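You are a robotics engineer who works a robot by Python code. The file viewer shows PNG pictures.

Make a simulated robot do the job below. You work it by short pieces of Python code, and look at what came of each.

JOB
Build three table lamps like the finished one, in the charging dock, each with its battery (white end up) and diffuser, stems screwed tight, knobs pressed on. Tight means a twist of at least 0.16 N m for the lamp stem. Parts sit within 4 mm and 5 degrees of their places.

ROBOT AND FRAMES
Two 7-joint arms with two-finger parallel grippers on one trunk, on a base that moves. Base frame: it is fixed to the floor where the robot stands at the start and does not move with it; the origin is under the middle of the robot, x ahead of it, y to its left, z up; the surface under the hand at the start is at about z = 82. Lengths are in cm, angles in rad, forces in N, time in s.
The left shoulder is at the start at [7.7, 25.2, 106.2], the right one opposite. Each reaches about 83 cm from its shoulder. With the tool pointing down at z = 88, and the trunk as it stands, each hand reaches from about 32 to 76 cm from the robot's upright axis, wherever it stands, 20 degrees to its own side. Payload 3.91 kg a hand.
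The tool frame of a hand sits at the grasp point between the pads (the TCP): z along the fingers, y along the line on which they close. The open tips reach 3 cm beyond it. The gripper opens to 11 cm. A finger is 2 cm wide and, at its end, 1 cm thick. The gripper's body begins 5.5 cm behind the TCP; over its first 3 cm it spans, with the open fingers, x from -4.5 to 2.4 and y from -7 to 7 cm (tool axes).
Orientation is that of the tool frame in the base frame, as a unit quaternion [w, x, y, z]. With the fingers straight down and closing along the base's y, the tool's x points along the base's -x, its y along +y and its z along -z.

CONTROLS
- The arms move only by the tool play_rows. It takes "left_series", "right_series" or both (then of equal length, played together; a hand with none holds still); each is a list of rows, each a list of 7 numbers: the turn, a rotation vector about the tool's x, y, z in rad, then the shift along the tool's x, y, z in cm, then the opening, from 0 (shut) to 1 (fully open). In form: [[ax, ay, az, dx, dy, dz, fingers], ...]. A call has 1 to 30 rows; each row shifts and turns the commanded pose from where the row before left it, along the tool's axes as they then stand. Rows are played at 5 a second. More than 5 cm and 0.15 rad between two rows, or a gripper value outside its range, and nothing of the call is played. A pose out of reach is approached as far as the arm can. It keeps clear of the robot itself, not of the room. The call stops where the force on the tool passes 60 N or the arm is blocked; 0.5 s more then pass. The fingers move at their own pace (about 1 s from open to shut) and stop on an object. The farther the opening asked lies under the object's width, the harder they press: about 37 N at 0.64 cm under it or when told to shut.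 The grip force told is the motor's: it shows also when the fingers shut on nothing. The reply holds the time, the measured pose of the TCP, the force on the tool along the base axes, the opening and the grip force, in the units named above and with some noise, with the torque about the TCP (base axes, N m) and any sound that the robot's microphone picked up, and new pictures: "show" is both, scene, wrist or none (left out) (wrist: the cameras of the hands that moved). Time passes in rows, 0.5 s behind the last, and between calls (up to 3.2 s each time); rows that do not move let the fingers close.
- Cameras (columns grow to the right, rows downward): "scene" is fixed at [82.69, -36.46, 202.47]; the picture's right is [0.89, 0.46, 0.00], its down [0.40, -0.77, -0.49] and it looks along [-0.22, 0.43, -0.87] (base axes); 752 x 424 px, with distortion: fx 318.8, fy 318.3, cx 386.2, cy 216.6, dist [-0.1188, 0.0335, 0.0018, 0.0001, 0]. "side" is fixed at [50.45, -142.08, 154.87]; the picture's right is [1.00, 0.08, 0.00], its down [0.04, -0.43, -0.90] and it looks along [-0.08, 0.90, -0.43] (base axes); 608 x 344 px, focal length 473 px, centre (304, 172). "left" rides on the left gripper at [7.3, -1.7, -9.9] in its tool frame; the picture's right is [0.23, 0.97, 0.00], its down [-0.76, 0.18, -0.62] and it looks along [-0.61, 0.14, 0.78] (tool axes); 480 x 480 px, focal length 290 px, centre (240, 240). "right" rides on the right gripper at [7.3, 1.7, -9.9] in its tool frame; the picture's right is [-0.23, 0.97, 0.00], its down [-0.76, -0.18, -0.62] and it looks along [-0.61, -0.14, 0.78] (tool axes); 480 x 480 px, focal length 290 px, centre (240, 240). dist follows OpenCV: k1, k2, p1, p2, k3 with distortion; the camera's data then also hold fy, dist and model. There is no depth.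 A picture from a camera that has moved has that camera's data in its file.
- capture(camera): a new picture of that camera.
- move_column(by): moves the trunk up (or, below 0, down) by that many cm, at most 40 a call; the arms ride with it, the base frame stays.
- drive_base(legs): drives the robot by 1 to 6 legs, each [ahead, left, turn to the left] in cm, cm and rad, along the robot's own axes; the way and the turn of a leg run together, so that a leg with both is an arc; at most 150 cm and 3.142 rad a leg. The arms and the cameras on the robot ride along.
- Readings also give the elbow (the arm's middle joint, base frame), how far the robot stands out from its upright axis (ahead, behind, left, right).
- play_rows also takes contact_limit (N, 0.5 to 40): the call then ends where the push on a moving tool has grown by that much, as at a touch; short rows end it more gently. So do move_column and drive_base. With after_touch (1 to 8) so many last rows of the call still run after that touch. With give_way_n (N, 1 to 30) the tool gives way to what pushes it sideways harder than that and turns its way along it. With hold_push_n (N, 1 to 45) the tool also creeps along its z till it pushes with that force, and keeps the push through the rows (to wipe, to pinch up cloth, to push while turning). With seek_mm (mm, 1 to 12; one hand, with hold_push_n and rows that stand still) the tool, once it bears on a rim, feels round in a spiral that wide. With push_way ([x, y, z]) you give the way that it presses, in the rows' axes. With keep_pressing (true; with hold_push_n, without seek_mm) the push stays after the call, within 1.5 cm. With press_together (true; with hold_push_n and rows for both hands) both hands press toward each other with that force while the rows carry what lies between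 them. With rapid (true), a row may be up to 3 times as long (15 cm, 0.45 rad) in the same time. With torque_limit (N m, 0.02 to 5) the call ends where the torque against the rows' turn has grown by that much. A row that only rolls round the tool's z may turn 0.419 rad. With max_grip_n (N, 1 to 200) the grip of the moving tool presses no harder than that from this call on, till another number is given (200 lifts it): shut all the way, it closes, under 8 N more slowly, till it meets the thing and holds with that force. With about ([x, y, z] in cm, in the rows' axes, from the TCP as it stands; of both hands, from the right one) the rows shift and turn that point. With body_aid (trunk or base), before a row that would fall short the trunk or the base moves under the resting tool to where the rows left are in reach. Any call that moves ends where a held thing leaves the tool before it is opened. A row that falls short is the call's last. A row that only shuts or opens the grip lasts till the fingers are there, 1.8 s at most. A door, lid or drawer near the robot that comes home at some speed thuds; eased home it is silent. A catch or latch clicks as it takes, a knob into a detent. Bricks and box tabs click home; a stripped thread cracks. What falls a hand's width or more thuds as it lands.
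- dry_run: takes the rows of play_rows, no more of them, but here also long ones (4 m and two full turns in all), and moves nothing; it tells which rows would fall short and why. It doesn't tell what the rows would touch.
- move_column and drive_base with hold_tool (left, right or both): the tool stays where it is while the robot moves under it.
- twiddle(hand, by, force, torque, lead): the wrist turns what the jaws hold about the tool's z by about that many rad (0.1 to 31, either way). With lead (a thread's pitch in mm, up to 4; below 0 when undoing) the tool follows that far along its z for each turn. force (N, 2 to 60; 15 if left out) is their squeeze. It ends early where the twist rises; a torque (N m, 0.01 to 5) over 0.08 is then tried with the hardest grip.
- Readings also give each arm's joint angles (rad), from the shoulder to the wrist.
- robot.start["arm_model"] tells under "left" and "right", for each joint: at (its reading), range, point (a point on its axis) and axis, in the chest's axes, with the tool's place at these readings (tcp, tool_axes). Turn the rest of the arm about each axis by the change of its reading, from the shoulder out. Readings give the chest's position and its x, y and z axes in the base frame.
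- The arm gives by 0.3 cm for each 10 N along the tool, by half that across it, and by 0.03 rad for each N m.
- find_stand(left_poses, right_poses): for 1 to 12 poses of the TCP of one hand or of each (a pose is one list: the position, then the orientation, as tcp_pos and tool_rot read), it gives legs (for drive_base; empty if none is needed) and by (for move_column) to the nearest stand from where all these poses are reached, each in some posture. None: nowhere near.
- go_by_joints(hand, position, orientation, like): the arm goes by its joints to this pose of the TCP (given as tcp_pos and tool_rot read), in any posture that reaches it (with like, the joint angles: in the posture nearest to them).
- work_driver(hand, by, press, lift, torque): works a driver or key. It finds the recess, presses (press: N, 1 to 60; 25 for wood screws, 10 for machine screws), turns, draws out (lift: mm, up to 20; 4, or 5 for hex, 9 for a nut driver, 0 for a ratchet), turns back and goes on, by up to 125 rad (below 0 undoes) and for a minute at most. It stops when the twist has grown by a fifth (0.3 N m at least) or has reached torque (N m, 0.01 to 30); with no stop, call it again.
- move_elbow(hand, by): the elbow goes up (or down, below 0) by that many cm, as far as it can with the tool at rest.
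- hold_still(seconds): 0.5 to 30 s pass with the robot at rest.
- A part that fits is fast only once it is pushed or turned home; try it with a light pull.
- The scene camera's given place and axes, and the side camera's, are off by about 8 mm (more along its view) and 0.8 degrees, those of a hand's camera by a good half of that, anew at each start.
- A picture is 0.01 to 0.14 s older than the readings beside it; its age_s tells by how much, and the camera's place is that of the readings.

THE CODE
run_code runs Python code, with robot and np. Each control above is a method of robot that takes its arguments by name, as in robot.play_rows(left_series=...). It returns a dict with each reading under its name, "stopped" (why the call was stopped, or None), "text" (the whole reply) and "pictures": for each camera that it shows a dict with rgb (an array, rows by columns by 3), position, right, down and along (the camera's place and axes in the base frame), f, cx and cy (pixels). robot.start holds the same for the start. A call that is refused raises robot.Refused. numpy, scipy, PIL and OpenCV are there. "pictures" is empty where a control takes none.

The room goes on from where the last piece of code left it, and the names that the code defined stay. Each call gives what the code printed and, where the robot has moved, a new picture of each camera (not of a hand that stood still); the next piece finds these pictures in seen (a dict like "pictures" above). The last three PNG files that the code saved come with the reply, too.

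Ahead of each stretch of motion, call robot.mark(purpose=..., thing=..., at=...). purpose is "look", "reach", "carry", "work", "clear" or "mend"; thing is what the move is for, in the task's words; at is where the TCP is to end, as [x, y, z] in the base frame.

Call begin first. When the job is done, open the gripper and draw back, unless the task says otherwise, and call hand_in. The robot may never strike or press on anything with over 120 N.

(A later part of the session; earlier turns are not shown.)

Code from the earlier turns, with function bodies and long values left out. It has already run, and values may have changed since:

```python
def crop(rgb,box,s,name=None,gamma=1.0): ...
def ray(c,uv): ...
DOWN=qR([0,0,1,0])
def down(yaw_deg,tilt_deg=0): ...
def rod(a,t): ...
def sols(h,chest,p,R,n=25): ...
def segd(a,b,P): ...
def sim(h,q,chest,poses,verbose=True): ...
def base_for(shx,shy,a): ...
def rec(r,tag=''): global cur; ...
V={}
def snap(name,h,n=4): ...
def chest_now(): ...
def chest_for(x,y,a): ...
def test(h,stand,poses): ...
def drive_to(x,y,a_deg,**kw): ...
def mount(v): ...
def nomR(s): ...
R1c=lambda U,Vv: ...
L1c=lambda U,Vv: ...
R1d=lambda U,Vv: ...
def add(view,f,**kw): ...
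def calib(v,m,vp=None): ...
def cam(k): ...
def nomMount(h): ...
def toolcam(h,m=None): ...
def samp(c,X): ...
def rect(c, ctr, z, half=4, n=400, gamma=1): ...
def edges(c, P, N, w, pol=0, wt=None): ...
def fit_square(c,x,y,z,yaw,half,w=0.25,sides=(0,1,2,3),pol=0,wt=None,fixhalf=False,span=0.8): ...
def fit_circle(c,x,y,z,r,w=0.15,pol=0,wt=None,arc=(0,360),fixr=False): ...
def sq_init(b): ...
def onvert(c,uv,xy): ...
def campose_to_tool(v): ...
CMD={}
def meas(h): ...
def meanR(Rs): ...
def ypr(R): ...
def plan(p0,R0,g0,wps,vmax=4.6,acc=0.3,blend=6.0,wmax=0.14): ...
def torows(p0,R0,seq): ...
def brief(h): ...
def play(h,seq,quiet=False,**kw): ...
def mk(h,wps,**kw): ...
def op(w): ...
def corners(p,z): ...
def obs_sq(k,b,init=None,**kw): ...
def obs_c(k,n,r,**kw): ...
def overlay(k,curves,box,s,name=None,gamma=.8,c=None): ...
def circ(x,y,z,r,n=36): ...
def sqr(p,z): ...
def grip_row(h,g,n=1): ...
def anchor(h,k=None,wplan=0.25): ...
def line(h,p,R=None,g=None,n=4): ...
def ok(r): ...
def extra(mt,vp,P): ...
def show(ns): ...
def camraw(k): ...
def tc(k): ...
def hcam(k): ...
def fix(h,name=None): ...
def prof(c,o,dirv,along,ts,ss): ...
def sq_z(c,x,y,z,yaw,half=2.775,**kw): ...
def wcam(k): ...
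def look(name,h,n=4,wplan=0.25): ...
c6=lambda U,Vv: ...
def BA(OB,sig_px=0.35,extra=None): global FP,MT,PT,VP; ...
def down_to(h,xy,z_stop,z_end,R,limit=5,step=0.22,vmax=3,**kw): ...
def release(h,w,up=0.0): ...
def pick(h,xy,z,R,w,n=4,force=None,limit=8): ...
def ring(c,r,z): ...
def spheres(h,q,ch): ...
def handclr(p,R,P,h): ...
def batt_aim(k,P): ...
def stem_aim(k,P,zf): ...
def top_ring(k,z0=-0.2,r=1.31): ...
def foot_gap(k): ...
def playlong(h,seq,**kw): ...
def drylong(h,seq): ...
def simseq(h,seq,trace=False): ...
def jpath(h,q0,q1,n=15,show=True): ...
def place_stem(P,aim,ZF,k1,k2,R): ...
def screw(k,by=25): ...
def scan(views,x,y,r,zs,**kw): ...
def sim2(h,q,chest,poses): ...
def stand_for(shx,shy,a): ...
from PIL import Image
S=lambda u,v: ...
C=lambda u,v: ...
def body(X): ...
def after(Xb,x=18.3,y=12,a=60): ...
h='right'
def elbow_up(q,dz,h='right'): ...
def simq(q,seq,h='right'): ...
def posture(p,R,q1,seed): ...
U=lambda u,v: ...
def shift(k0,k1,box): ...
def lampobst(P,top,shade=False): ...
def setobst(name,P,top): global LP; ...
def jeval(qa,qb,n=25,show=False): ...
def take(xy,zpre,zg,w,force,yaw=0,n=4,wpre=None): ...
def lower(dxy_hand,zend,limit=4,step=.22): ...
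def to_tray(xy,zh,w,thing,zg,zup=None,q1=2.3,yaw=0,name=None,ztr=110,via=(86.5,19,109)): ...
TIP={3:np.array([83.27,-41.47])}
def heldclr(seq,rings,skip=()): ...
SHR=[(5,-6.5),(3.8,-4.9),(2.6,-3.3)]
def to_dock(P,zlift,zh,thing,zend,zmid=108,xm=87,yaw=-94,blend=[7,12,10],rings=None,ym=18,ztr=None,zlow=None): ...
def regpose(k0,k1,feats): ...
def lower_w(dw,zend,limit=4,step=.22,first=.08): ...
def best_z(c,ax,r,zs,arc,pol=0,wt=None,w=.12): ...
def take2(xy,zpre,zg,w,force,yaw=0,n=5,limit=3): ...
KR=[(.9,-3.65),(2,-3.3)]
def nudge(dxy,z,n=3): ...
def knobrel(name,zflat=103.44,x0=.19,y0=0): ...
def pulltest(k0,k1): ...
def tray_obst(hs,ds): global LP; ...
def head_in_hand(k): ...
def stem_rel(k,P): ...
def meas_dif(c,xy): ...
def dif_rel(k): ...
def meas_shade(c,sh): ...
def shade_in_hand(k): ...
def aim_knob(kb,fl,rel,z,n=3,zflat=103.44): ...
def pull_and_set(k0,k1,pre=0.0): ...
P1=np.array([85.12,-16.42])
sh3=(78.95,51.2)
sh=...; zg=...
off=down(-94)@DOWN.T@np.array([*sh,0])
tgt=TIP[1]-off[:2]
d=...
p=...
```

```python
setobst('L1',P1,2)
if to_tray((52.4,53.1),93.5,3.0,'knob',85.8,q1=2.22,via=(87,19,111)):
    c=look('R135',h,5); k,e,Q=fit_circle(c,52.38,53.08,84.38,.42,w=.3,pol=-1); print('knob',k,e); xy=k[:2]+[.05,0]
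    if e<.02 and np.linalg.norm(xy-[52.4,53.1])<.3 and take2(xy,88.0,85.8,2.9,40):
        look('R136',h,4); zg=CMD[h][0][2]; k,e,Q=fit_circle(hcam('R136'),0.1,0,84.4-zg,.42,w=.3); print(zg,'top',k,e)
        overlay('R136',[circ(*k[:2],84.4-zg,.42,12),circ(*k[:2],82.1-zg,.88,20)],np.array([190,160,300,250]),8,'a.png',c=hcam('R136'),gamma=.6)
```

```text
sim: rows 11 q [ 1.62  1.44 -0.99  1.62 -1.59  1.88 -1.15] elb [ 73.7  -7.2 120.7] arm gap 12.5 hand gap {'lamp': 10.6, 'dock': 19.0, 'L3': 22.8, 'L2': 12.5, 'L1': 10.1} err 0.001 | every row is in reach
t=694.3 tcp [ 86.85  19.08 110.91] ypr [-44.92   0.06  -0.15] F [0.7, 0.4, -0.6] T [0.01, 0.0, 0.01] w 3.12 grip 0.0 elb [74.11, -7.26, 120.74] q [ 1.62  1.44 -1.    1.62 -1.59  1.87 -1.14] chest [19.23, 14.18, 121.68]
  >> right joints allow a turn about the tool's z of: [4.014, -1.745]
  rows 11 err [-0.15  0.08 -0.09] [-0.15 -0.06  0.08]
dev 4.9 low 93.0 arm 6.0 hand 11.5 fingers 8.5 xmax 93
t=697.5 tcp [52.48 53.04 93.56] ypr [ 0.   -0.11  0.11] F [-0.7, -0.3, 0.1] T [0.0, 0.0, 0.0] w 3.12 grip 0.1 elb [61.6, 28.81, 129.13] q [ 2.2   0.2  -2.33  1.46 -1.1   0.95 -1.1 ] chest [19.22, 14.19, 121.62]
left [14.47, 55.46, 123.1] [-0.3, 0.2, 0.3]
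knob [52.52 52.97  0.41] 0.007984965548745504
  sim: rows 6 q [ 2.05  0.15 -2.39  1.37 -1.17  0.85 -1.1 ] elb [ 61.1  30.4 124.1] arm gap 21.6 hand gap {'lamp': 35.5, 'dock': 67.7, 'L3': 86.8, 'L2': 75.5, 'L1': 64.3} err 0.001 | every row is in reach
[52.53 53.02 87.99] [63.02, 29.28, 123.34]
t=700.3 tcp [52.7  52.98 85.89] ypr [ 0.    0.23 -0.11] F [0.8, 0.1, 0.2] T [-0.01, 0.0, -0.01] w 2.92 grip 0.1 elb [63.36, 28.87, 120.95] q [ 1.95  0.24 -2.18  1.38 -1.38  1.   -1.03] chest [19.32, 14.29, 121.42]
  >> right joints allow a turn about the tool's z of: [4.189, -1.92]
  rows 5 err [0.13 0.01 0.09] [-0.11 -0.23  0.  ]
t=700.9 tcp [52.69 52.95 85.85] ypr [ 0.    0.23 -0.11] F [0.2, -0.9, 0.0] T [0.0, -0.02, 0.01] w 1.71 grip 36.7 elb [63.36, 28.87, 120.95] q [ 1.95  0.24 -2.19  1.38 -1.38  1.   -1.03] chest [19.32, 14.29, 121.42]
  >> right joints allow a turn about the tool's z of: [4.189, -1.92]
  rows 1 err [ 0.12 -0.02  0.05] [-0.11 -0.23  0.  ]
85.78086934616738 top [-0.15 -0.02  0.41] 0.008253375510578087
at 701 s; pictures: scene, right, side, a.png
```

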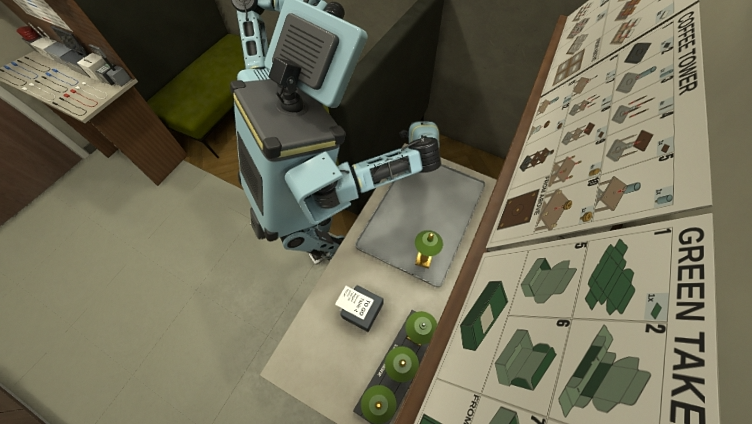

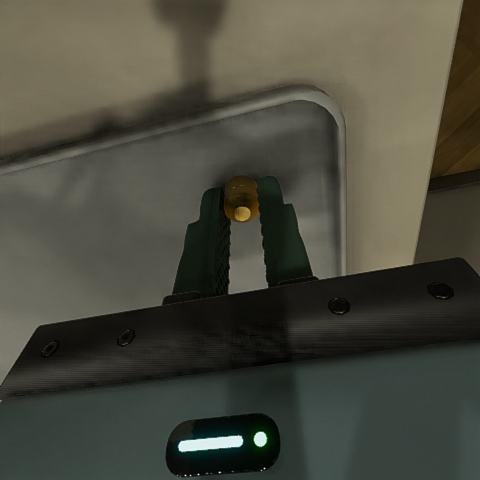

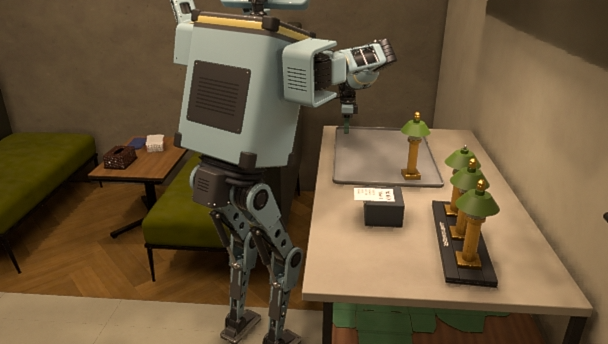

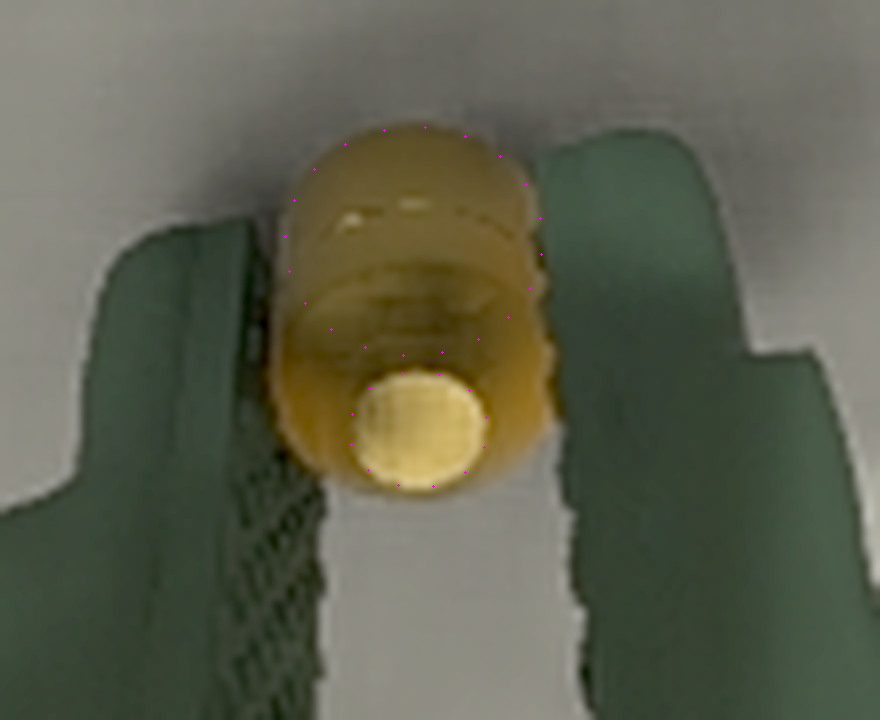

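```python
offk=down(-94)@DOWN.T@np.array([k[0]-.04,k[1],0]); T1=np.array([85.12,-16.47]); REL=(.02,-.01)
if to_dock(T1-offk[:2],100,110.3,'knob',108.15,zmid=109.5,xm=87.5,rings=KR):
    k,kb,rim,fl=knobrel('R137',x0=-.15); d=fl[:2]+REL-kb[:2]; print('corr',d)
    crop(V['R137']['rgb'],(200,140,290,235),8,'a.png',gamma=.65)
    if np.linalg.norm(d)<.6 and np.linalg.norm(rim[:2]-fl[:2])<.07:
        r=aim_knob(kb,fl,REL,109.25)
        k,kb,rim,fl=knobrel('R138',x0=-.15); d=fl[:2]+REL-kb[:2]; print('corr',d)
        crop(V['R138']['rgb'],(200,140,290,235),8,'b.png',gamma=.65)
```

```text
sim: rows 24 q [ 2.12  2.21 -1.35  1.63 -1.69  1.98 -1.07] elb [ 58.1 -25.9 117.5] arm gap 11.7 hand gap {'lamp': 9.0, 'dock': 19.4, 'L3': 21.5, 'L2': 11.7, 'L1': 10.5} err 0.001 | every row is in reach
held {'lamp': 7.6, 'dock': 10.3, 'L3': 19.1, 'L2': 8.6, 'L1': 1.4}
t=706.2 tcp [ 85.   -16.69 109.84] ypr [-93.81  -0.08   0.08] F [-0.4, -0.7, -0.3] T [-0.01, -0.01, -0.01] w 1.71 grip 37.2 elb [56.3, -26.83, 124.24] q [ 1.74  2.27 -1.31  1.64 -1.46  1.71 -1.07] chest [19.36, 14.2, 121.42]
  >> right joints allow a turn about the tool's z of: [5.585, -1.92]
  rows 24 err [-0.13 -0.03 -0.46] [0.08 0.08 0.19]
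left [14.45, 55.45, 123.12] [-0.2, -0.3, -0.9]
tcp [ 85.03 -16.68 109.92] knob top [-0.16 -0.02  0.39] bottom [-0.22 -0.01] rim [-0.25  0.04] flat [-0.26  0.04] hub foot [-0.26  0.03]
corr [-0.01  0.04]
t=707.1 tcp [ 85.2  -16.59 109.28] ypr [-93.89  -0.16   0.01] F [1.1, 0.3, -0.7] T [0.0, 0.02, 0.0] w 1.71 grip 37.2 elb [56.28, -26.8, 124.2] q [ 1.74  2.26 -1.33  1.64 -1.47  1.69 -1.07] chest [19.36, 14.19, 121.42]
  >> right joints allow a turn about the tool's z of: [5.585, -1.92]
  rows 3 err [0.15 0.07 0.03] [ 0.01  0.16 -0.05]
tcp [ 85.13 -16.62 109.27] knob top [-0.16 -0.02  0.4 ] bottom [-0.21 -0.01] rim [-0.18 -0.07] flat [-0.17 -0.07] hub foot [-0.18 -0.08]
corr [ 0.07 -0.07]
at 707 s; pictures: scene, right, side, a.png, b.png
```

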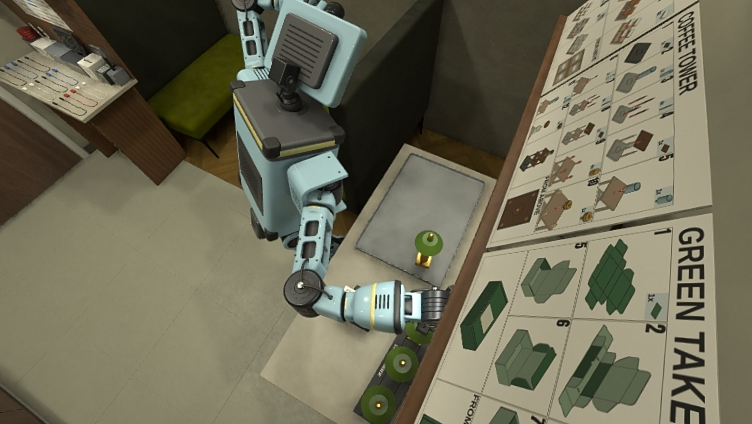

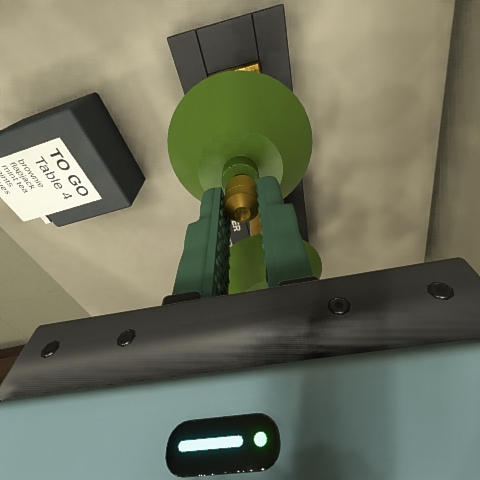

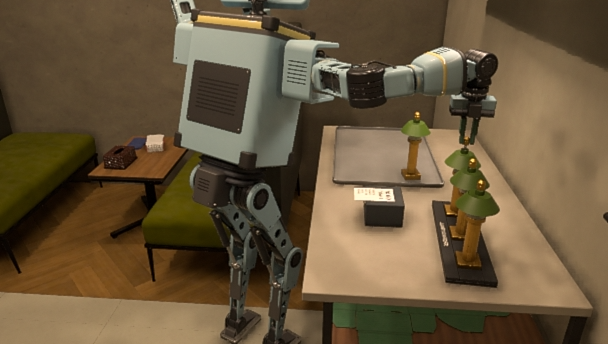

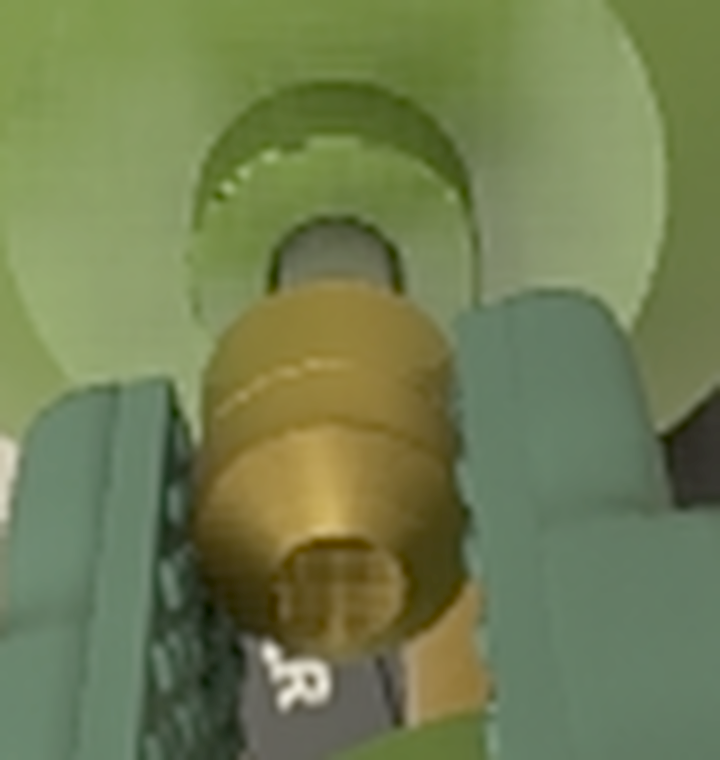

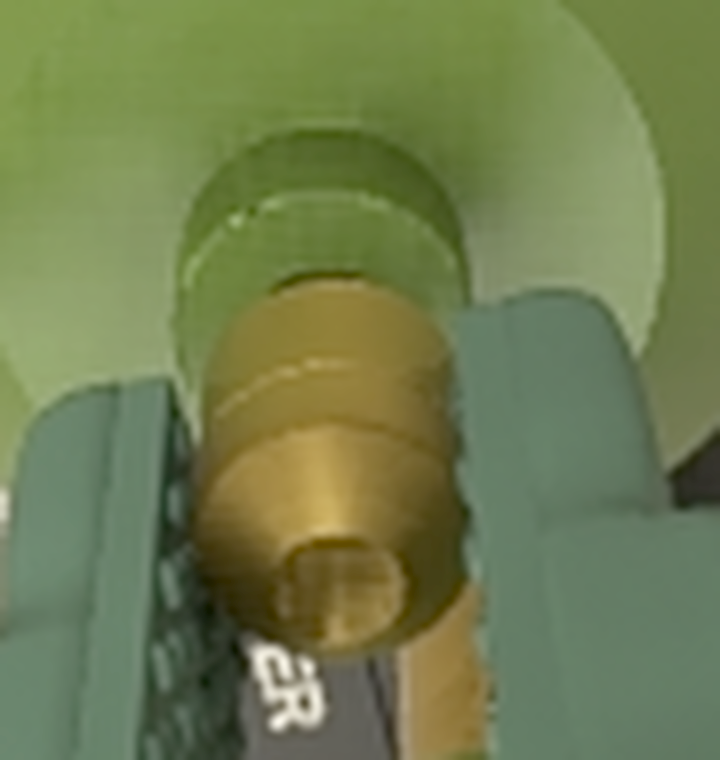

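```python
p,R=CMD[h]; dw=(R@DOWN.T@np.array([.06,-.06,0]))[:2]
robot.mark(purpose='work',thing='knob',at=[float(p[0]+dw[0]),float(p[1]+dw[1]),108.15])
r=lower_w(dw,107.7,limit=6,step=.15,first=.08)
k,kb,rim,fl=knobrel('R139',x0=-.15); print('rise',CMD[h][0][2]-zg)
crop(V['R139']['rgb'],(200,140,290,235),8,'a.png',gamma=.65);
```

```text
t=709.6 tcp [ 85.04 -16.72 108.15] ypr [-93.89   0.     0.  ] F [1.0, -0.7, 3.4] T [-0.01, 0.01, 0.0] w 1.71 grip 37.2 elb [55.97, -27.21, 124.26] q [ 1.75  2.27 -1.37  1.65 -1.48  1.66 -1.07] chest [19.35, 14.2, 121.42]
  >> right joints allow a turn about the tool's z of: [4.014, -1.92] | heard: snap
  rows 10 err [-0.03 -0.05  0.31] [ 0.01 -0.14  0.  ]
tcp [ 85.08 -16.74 108.09] knob top [-0.16 -0.03  0.4 ] bottom [-0.23 -0.01] rim [-0.27  0.01] flat [-0.23  0.  ] hub foot [-0.24 -0.01]
rise 22.309428800099667
at 710 s; pictures: scene, right, side, a.png
```

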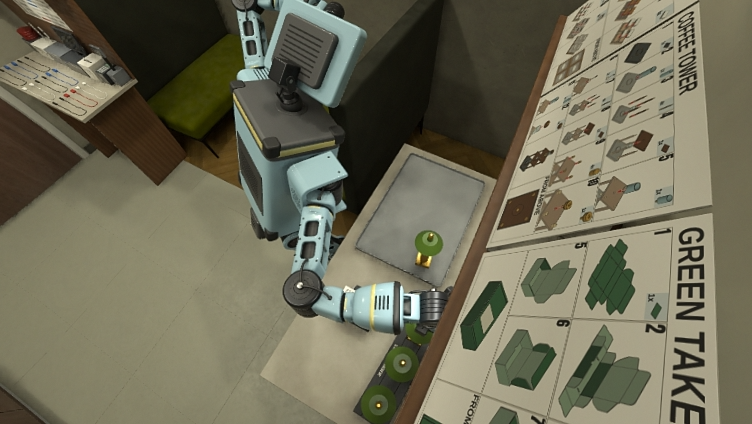

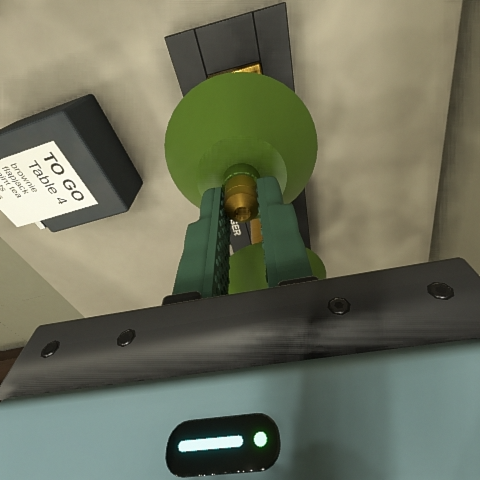

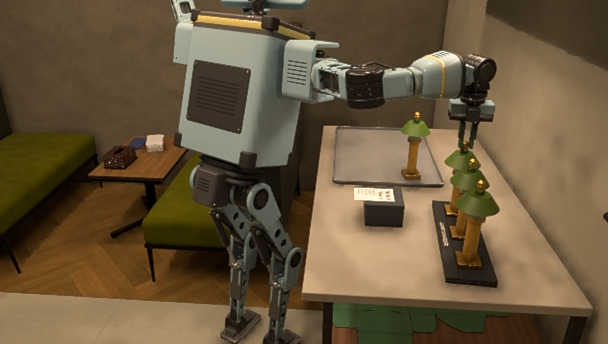

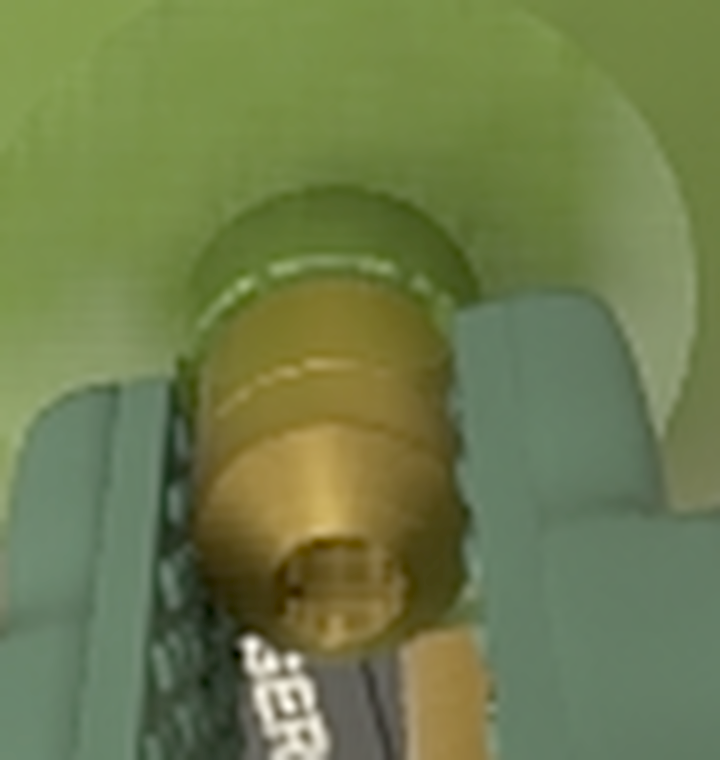

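```python
zs0=CMD[h][0][2]
held=pull_and_set('R139','R140',pre=.22)
if held and abs(CMD[h][0][2]-zs0)<.2:
    p,R=CMD[h]; robot.mark(purpose='clear',thing='knob',at=[74.0,-12.0,118.0])
    r=play(h,release(h,3.4),quiet=True); look('R141',h,3); brief(h); setobst('L1',P1,3)
    p,R=CMD[h]
    s=mk(h,[([p[0],p[1],114],R,op(5)),([72,-10,118],down(-70),1.0)],blend=4); simseq(h,s,True)
```

```text
t=710.7 tcp [ 84.99 -16.73 108.5 ] ypr [-93.89  -0.24   0.09] F [0.1, -0.1, -2.4] T [-0.01, 0.01, 0.01] w 1.71 grip 37.2 elb [56.11, -26.83, 124.29] q [ 1.74  2.27 -1.36  1.65 -1.47  1.67 -1.07] chest [19.38, 14.19, 121.42]
  >> right joints allow a turn about the tool's z of: [4.014, -1.92]
  rows 5 err [-0.09  0.01 -0.01] [ 0.06  0.26 -0.02]
[0.07, -0.21, -1.48]
dz 0.407376479822787
shade L [ 0.05 -0.41]
shade R [0.05 0.14]
hub [0.08 0.03]
knob [ 0.78 -0.29]
bg [ 2.48 -1.42]
held True
t=712.2 tcp [ 85.09 -16.7  108.09] ypr [-93.89  -0.16   0.01] F [1.0, -0.9, 0.4] T [-0.04, -0.01, -0.01] w 1.71 grip 37.7 elb [56.32, -27.15, 124.37] q [ 1.74  2.27 -1.37  1.65 -1.47  1.65 -1.07] chest [19.35, 14.2, 121.42]
  >> right joints allow a turn about the tool's z of: [5.585, -1.92] | stopped in row 4 (right hand): the force on the tool changed by as much as was asked; the commanded pose now lies on the row's line, as far along as the tool got
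  rows 4 err [ 0.07 -0.    0.39] [-0.1   0.   -0.04]
seat 108.09 108.09029814626705
t=712.8 tcp [ 85.09 -16.69 108.09] ypr [-93.89  -0.16   0.01] F [0.0, 0.7, 0.3] T [-0.01, 0.01, 0.03] w 3.4 grip 0.1 elb [56.32, -27.15, 124.37] q [ 1.74  2.27 -1.37  1.65 -1.47  1.65 -1.07] chest [19.36, 14.2, 121.42]
  >> right joints allow a turn about the tool's z of: [5.585, -1.92]
[ 85.09 -16.71 109.22] [ 1.73  2.27 -1.33  1.65 -1.46  1.68 -1.07] [ 56. -27. 124.]
[ 84.94 -16.64 111.53] [ 1.71  2.27 -1.26  1.63 -1.44  1.74 -1.07] [ 56. -27. 125.]
[ 83.21 -15.75 114.3 ] [ 1.69  2.29 -1.17  1.69 -1.41  1.8  -1.06] [ 56. -27. 126.]
[ 79.97 -14.09 115.56] [ 1.71  2.35 -1.13  1.83 -1.36  1.84 -1.08] [ 54. -28. 126.]
[ 76.78 -12.45 116.54] [ 1.73  2.4  -1.09  1.95 -1.31  1.87 -1.09] [ 52. -28. 126.]
[ 74.39 -11.23 117.27] [ 1.75  2.42 -1.05  2.04 -1.27  1.9  -1.1 ] [ 51. -29. 126.]
[ 72.8  -10.41 117.76] [ 1.75  2.44 -1.02  2.1  -1.23  1.91 -1.1 ] [ 51. -29. 125.]
[ 72. -10. 118.] [ 1.76  2.45 -1.    2.12 -1.21  1.92 -1.1 ] [ 50. -29. 125.]
  sim: rows 8 q [ 1.76  2.45 -1.    2.12 -1.21  1.92 -1.1 ] elb [ 50.4 -28.8 125.5] arm gap 10.0 hand gap {'lamp': 22.5, 'dock': 18.3, 'L3': 21.0, 'L2': 10.8, 'L1': 7.7} err 0.001 | every row is in reach
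at 713 s; pictures: scene, right, side
```

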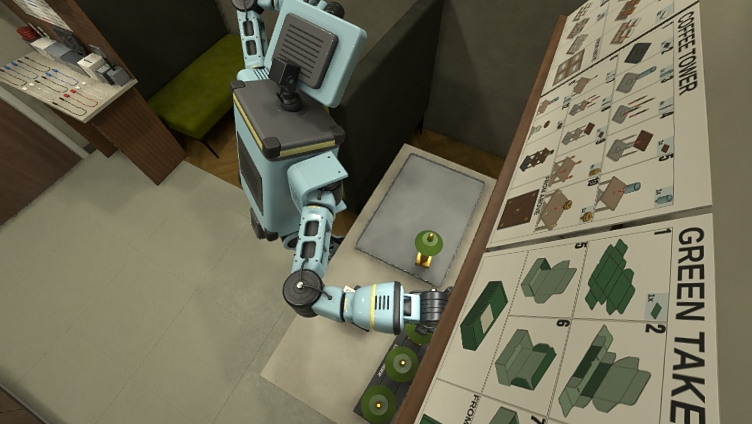

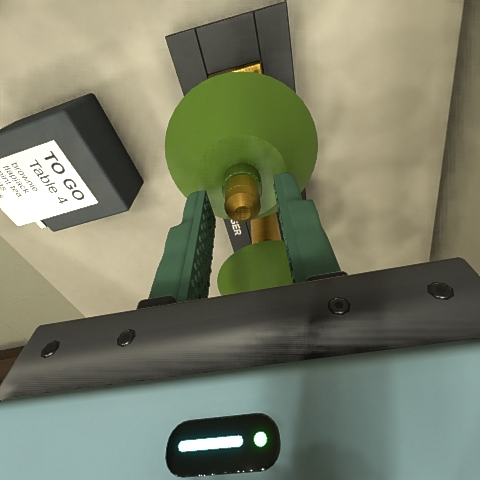

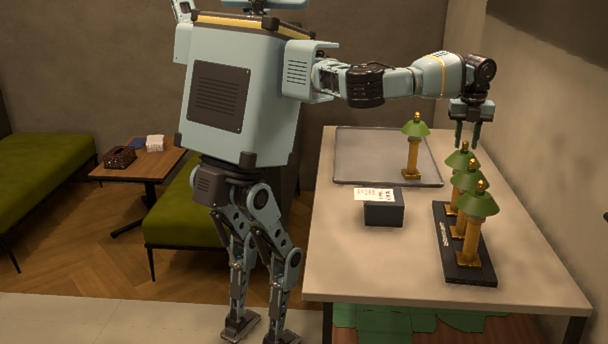

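```python
s=mk(h,[([p[0],p[1],114],R,op(5)),([69,-12,117.5],down(-70),1.0)],blend=4)
if simseq(h,s)>3:
    robot.mark(purpose='clear',thing='knob',at=[69.0,-12.0,117.5])
    r=play(h,s); look('R142',h,4)
snap('S142','side',8); snap('C142','scene',8)
crop(V['S142']['rgb'],(390,95,520,295),6,'a.png',gamma=.75)
crop(V['C142']['rgb'],(320,130,500,424),4,'b.png',gamma=.75)
print(cur['stops so far'],cur['left_wrist_force'],cur['left_tcp_pos'])
```

```text
sim: rows 8 q [ 1.85  2.53 -1.01  2.19 -1.21  1.98 -1.13] elb [ 47.5 -29.7 123.2] arm gap 10.1 hand gap {'lamp': 22.7, 'dock': 18.4, 'L3': 21.0, 'L2': 10.9, 'L1': 7.8} err 0.001 | every row is in reach
t=714.7 tcp [ 68.86 -12.11 117.48] ypr [-70.37   0.2    0.28] F [-1.3, 0.1, 0.8] T [-0.03, 0.0, -0.01] w 10.99 grip 0.1 elb [46.5, -29.97, 124.59] q [ 1.8   2.56 -1.02  2.2  -1.2   1.92 -1.15] chest [19.35, 14.19, 121.43]
  >> right joints allow a turn about the tool's z of: [4.014, -1.745]
  rows 8 err [-0.14 -0.11 -0.02] [ 0.28 -0.2  -0.37]
2, the hardest at 67 N [0.2, -0.1, -0.8] [14.44, 55.44, 123.14]
at 715 s; pictures: scene, right, side, a.png, b.png
```

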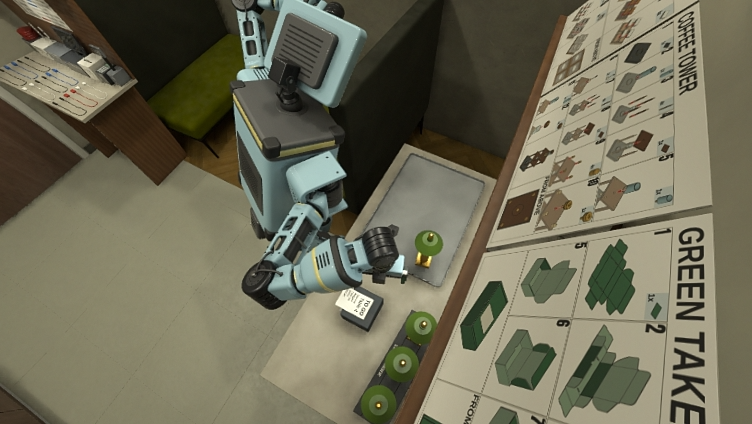

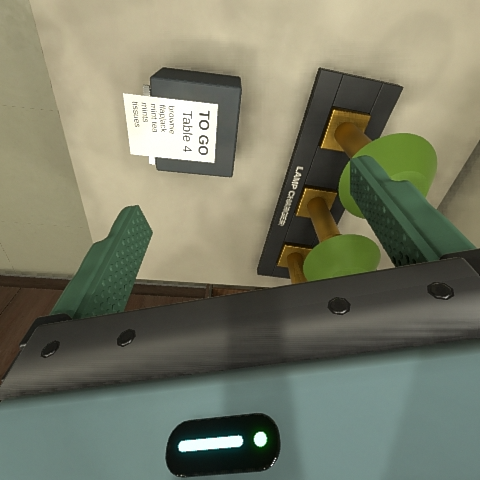

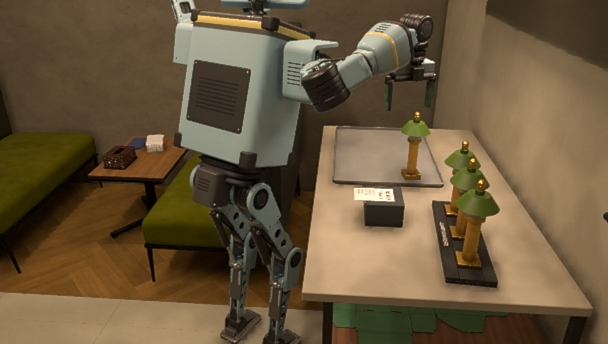

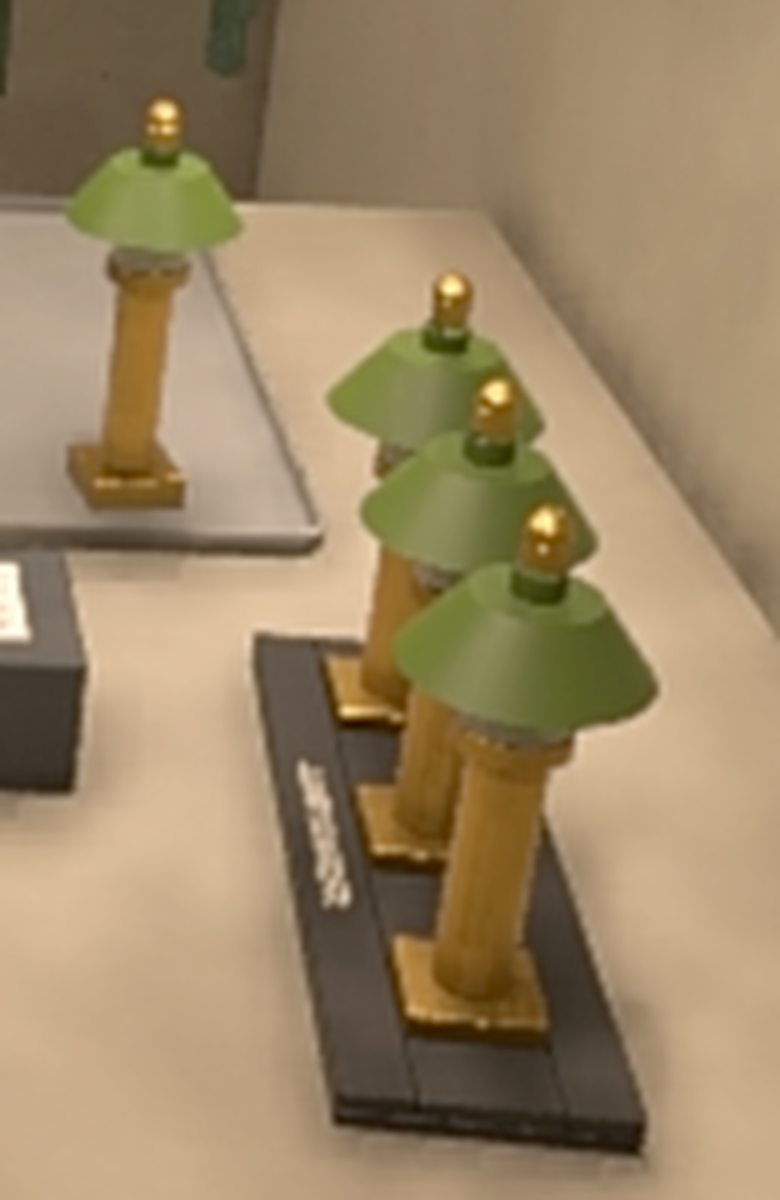

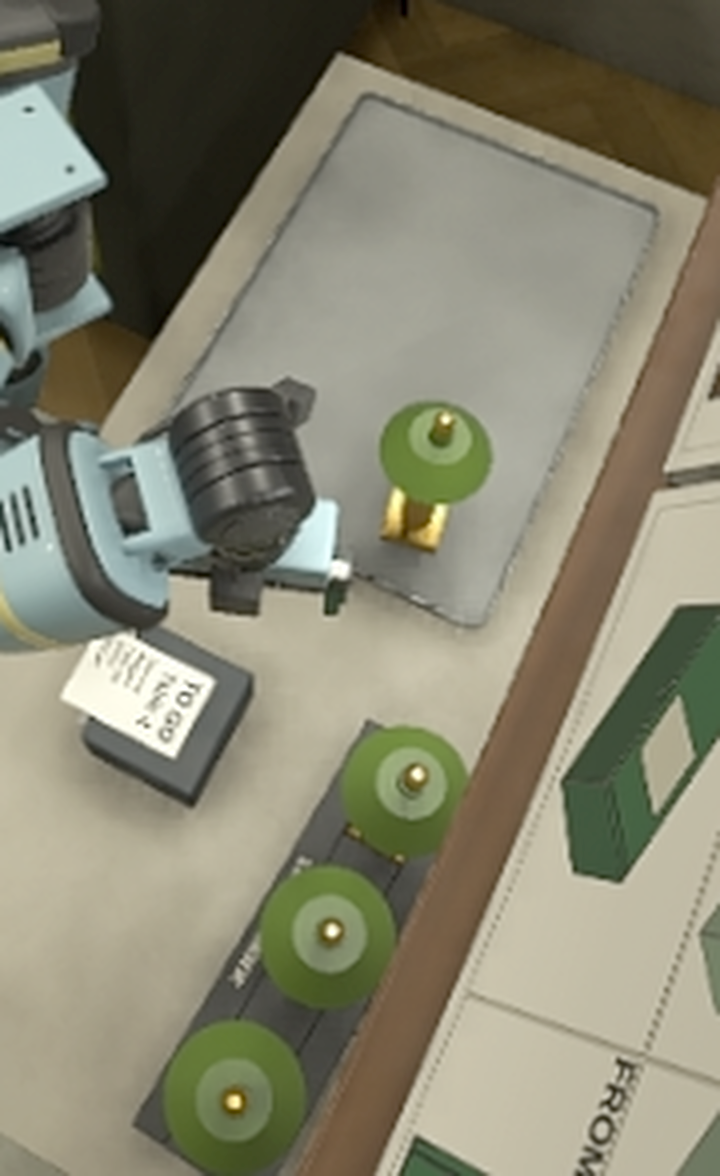

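```python
V['S0']=robot.start['pictures']['side']; V['C0']=robot.start['pictures']['scene']
for n,(k0,k1,b) in {'model lamp side':('S0','S142',(398,108,432,130)),'model base side':('S0','S142',(400,168,424,182)),'model lamp scene':('C0','C142',(412,236,446,258)),'printer side':('S0','S142',(360,200,410,230)),'dock side':('S0','S142',(440,272,502,292)),'tray corner':('C0','C142',(470,172,490,195))}.items():
    try: print(n,shift(k0,k1,b))
    except Exception as e: print(n,'no fit')
c=wcam('R142')
crop(c['rgb'],(250,60,450,290),5,'a.png',gamma=.75)
cs=V['S142']; U=lambda u,v:np.array([390+u/6,95+v/6])
def ztop(uv,ax):
    d=ray(cs,uv); t=((np.array(ax)-cs['position'][:2])@d[:2])/(d[:2]@d[:2]); return (cs['position']+t*d)[2]
for n,ax,top,foot in [('model',(75.45,10.95),(164,99),(133,472)),('near',(85.1,-16.47),(454,271),None),('mid',(84.27,-28.95),(498,378),None),('far',(83.27,-41.42),(549,503),(474,998))]:
    z=ztop(U(*top),ax); print(n,'knob top %.2f'%z, '' if foot is None else 'above stem foot %.2f'%(z-ztop(U(*foot),(ax[0]-.1,ax[1]-1.6))))
```

```text
model lamp side (array([ 0.14, -0.  ]), 0.9881)
model base side (array([-0.28, -0.15]), 0.83)
model lamp scene (array([-0.4,  0.3]), 0.7884)
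printer side (array([0.08, 0.02]), 0.9988)
dock side (array([-0.37, -0.44]), 0.9815)
tray corner (array([1.66, 0.45]), 0.4977)
model knob top 106.06 above stem foot 22.06
near knob top 106.88 
mid knob top 106.87 
far knob top 107.02 above stem foot 21.87
at 715 s; pictures: a.png
```

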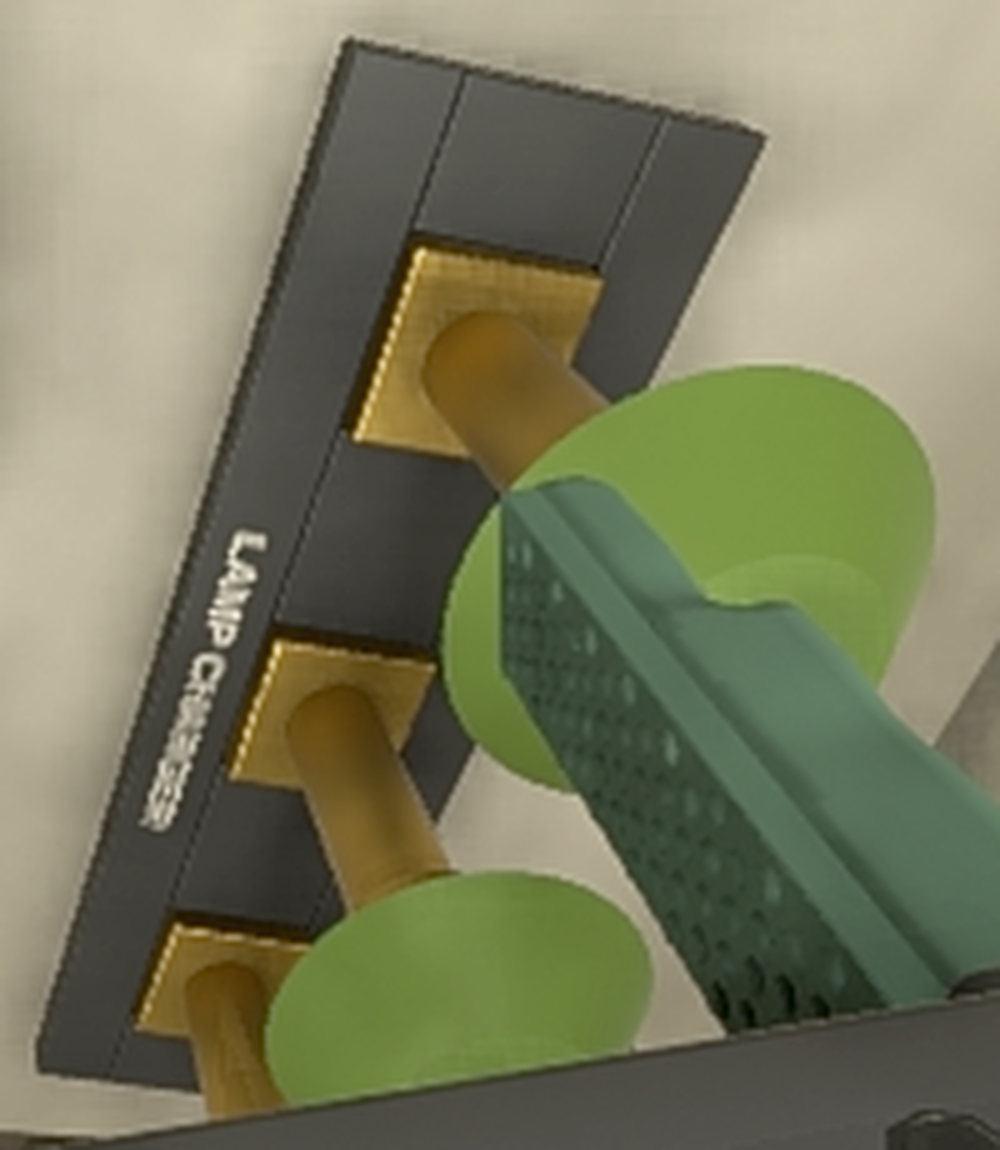

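Request:
hand_in()

```text
Handed in.
```

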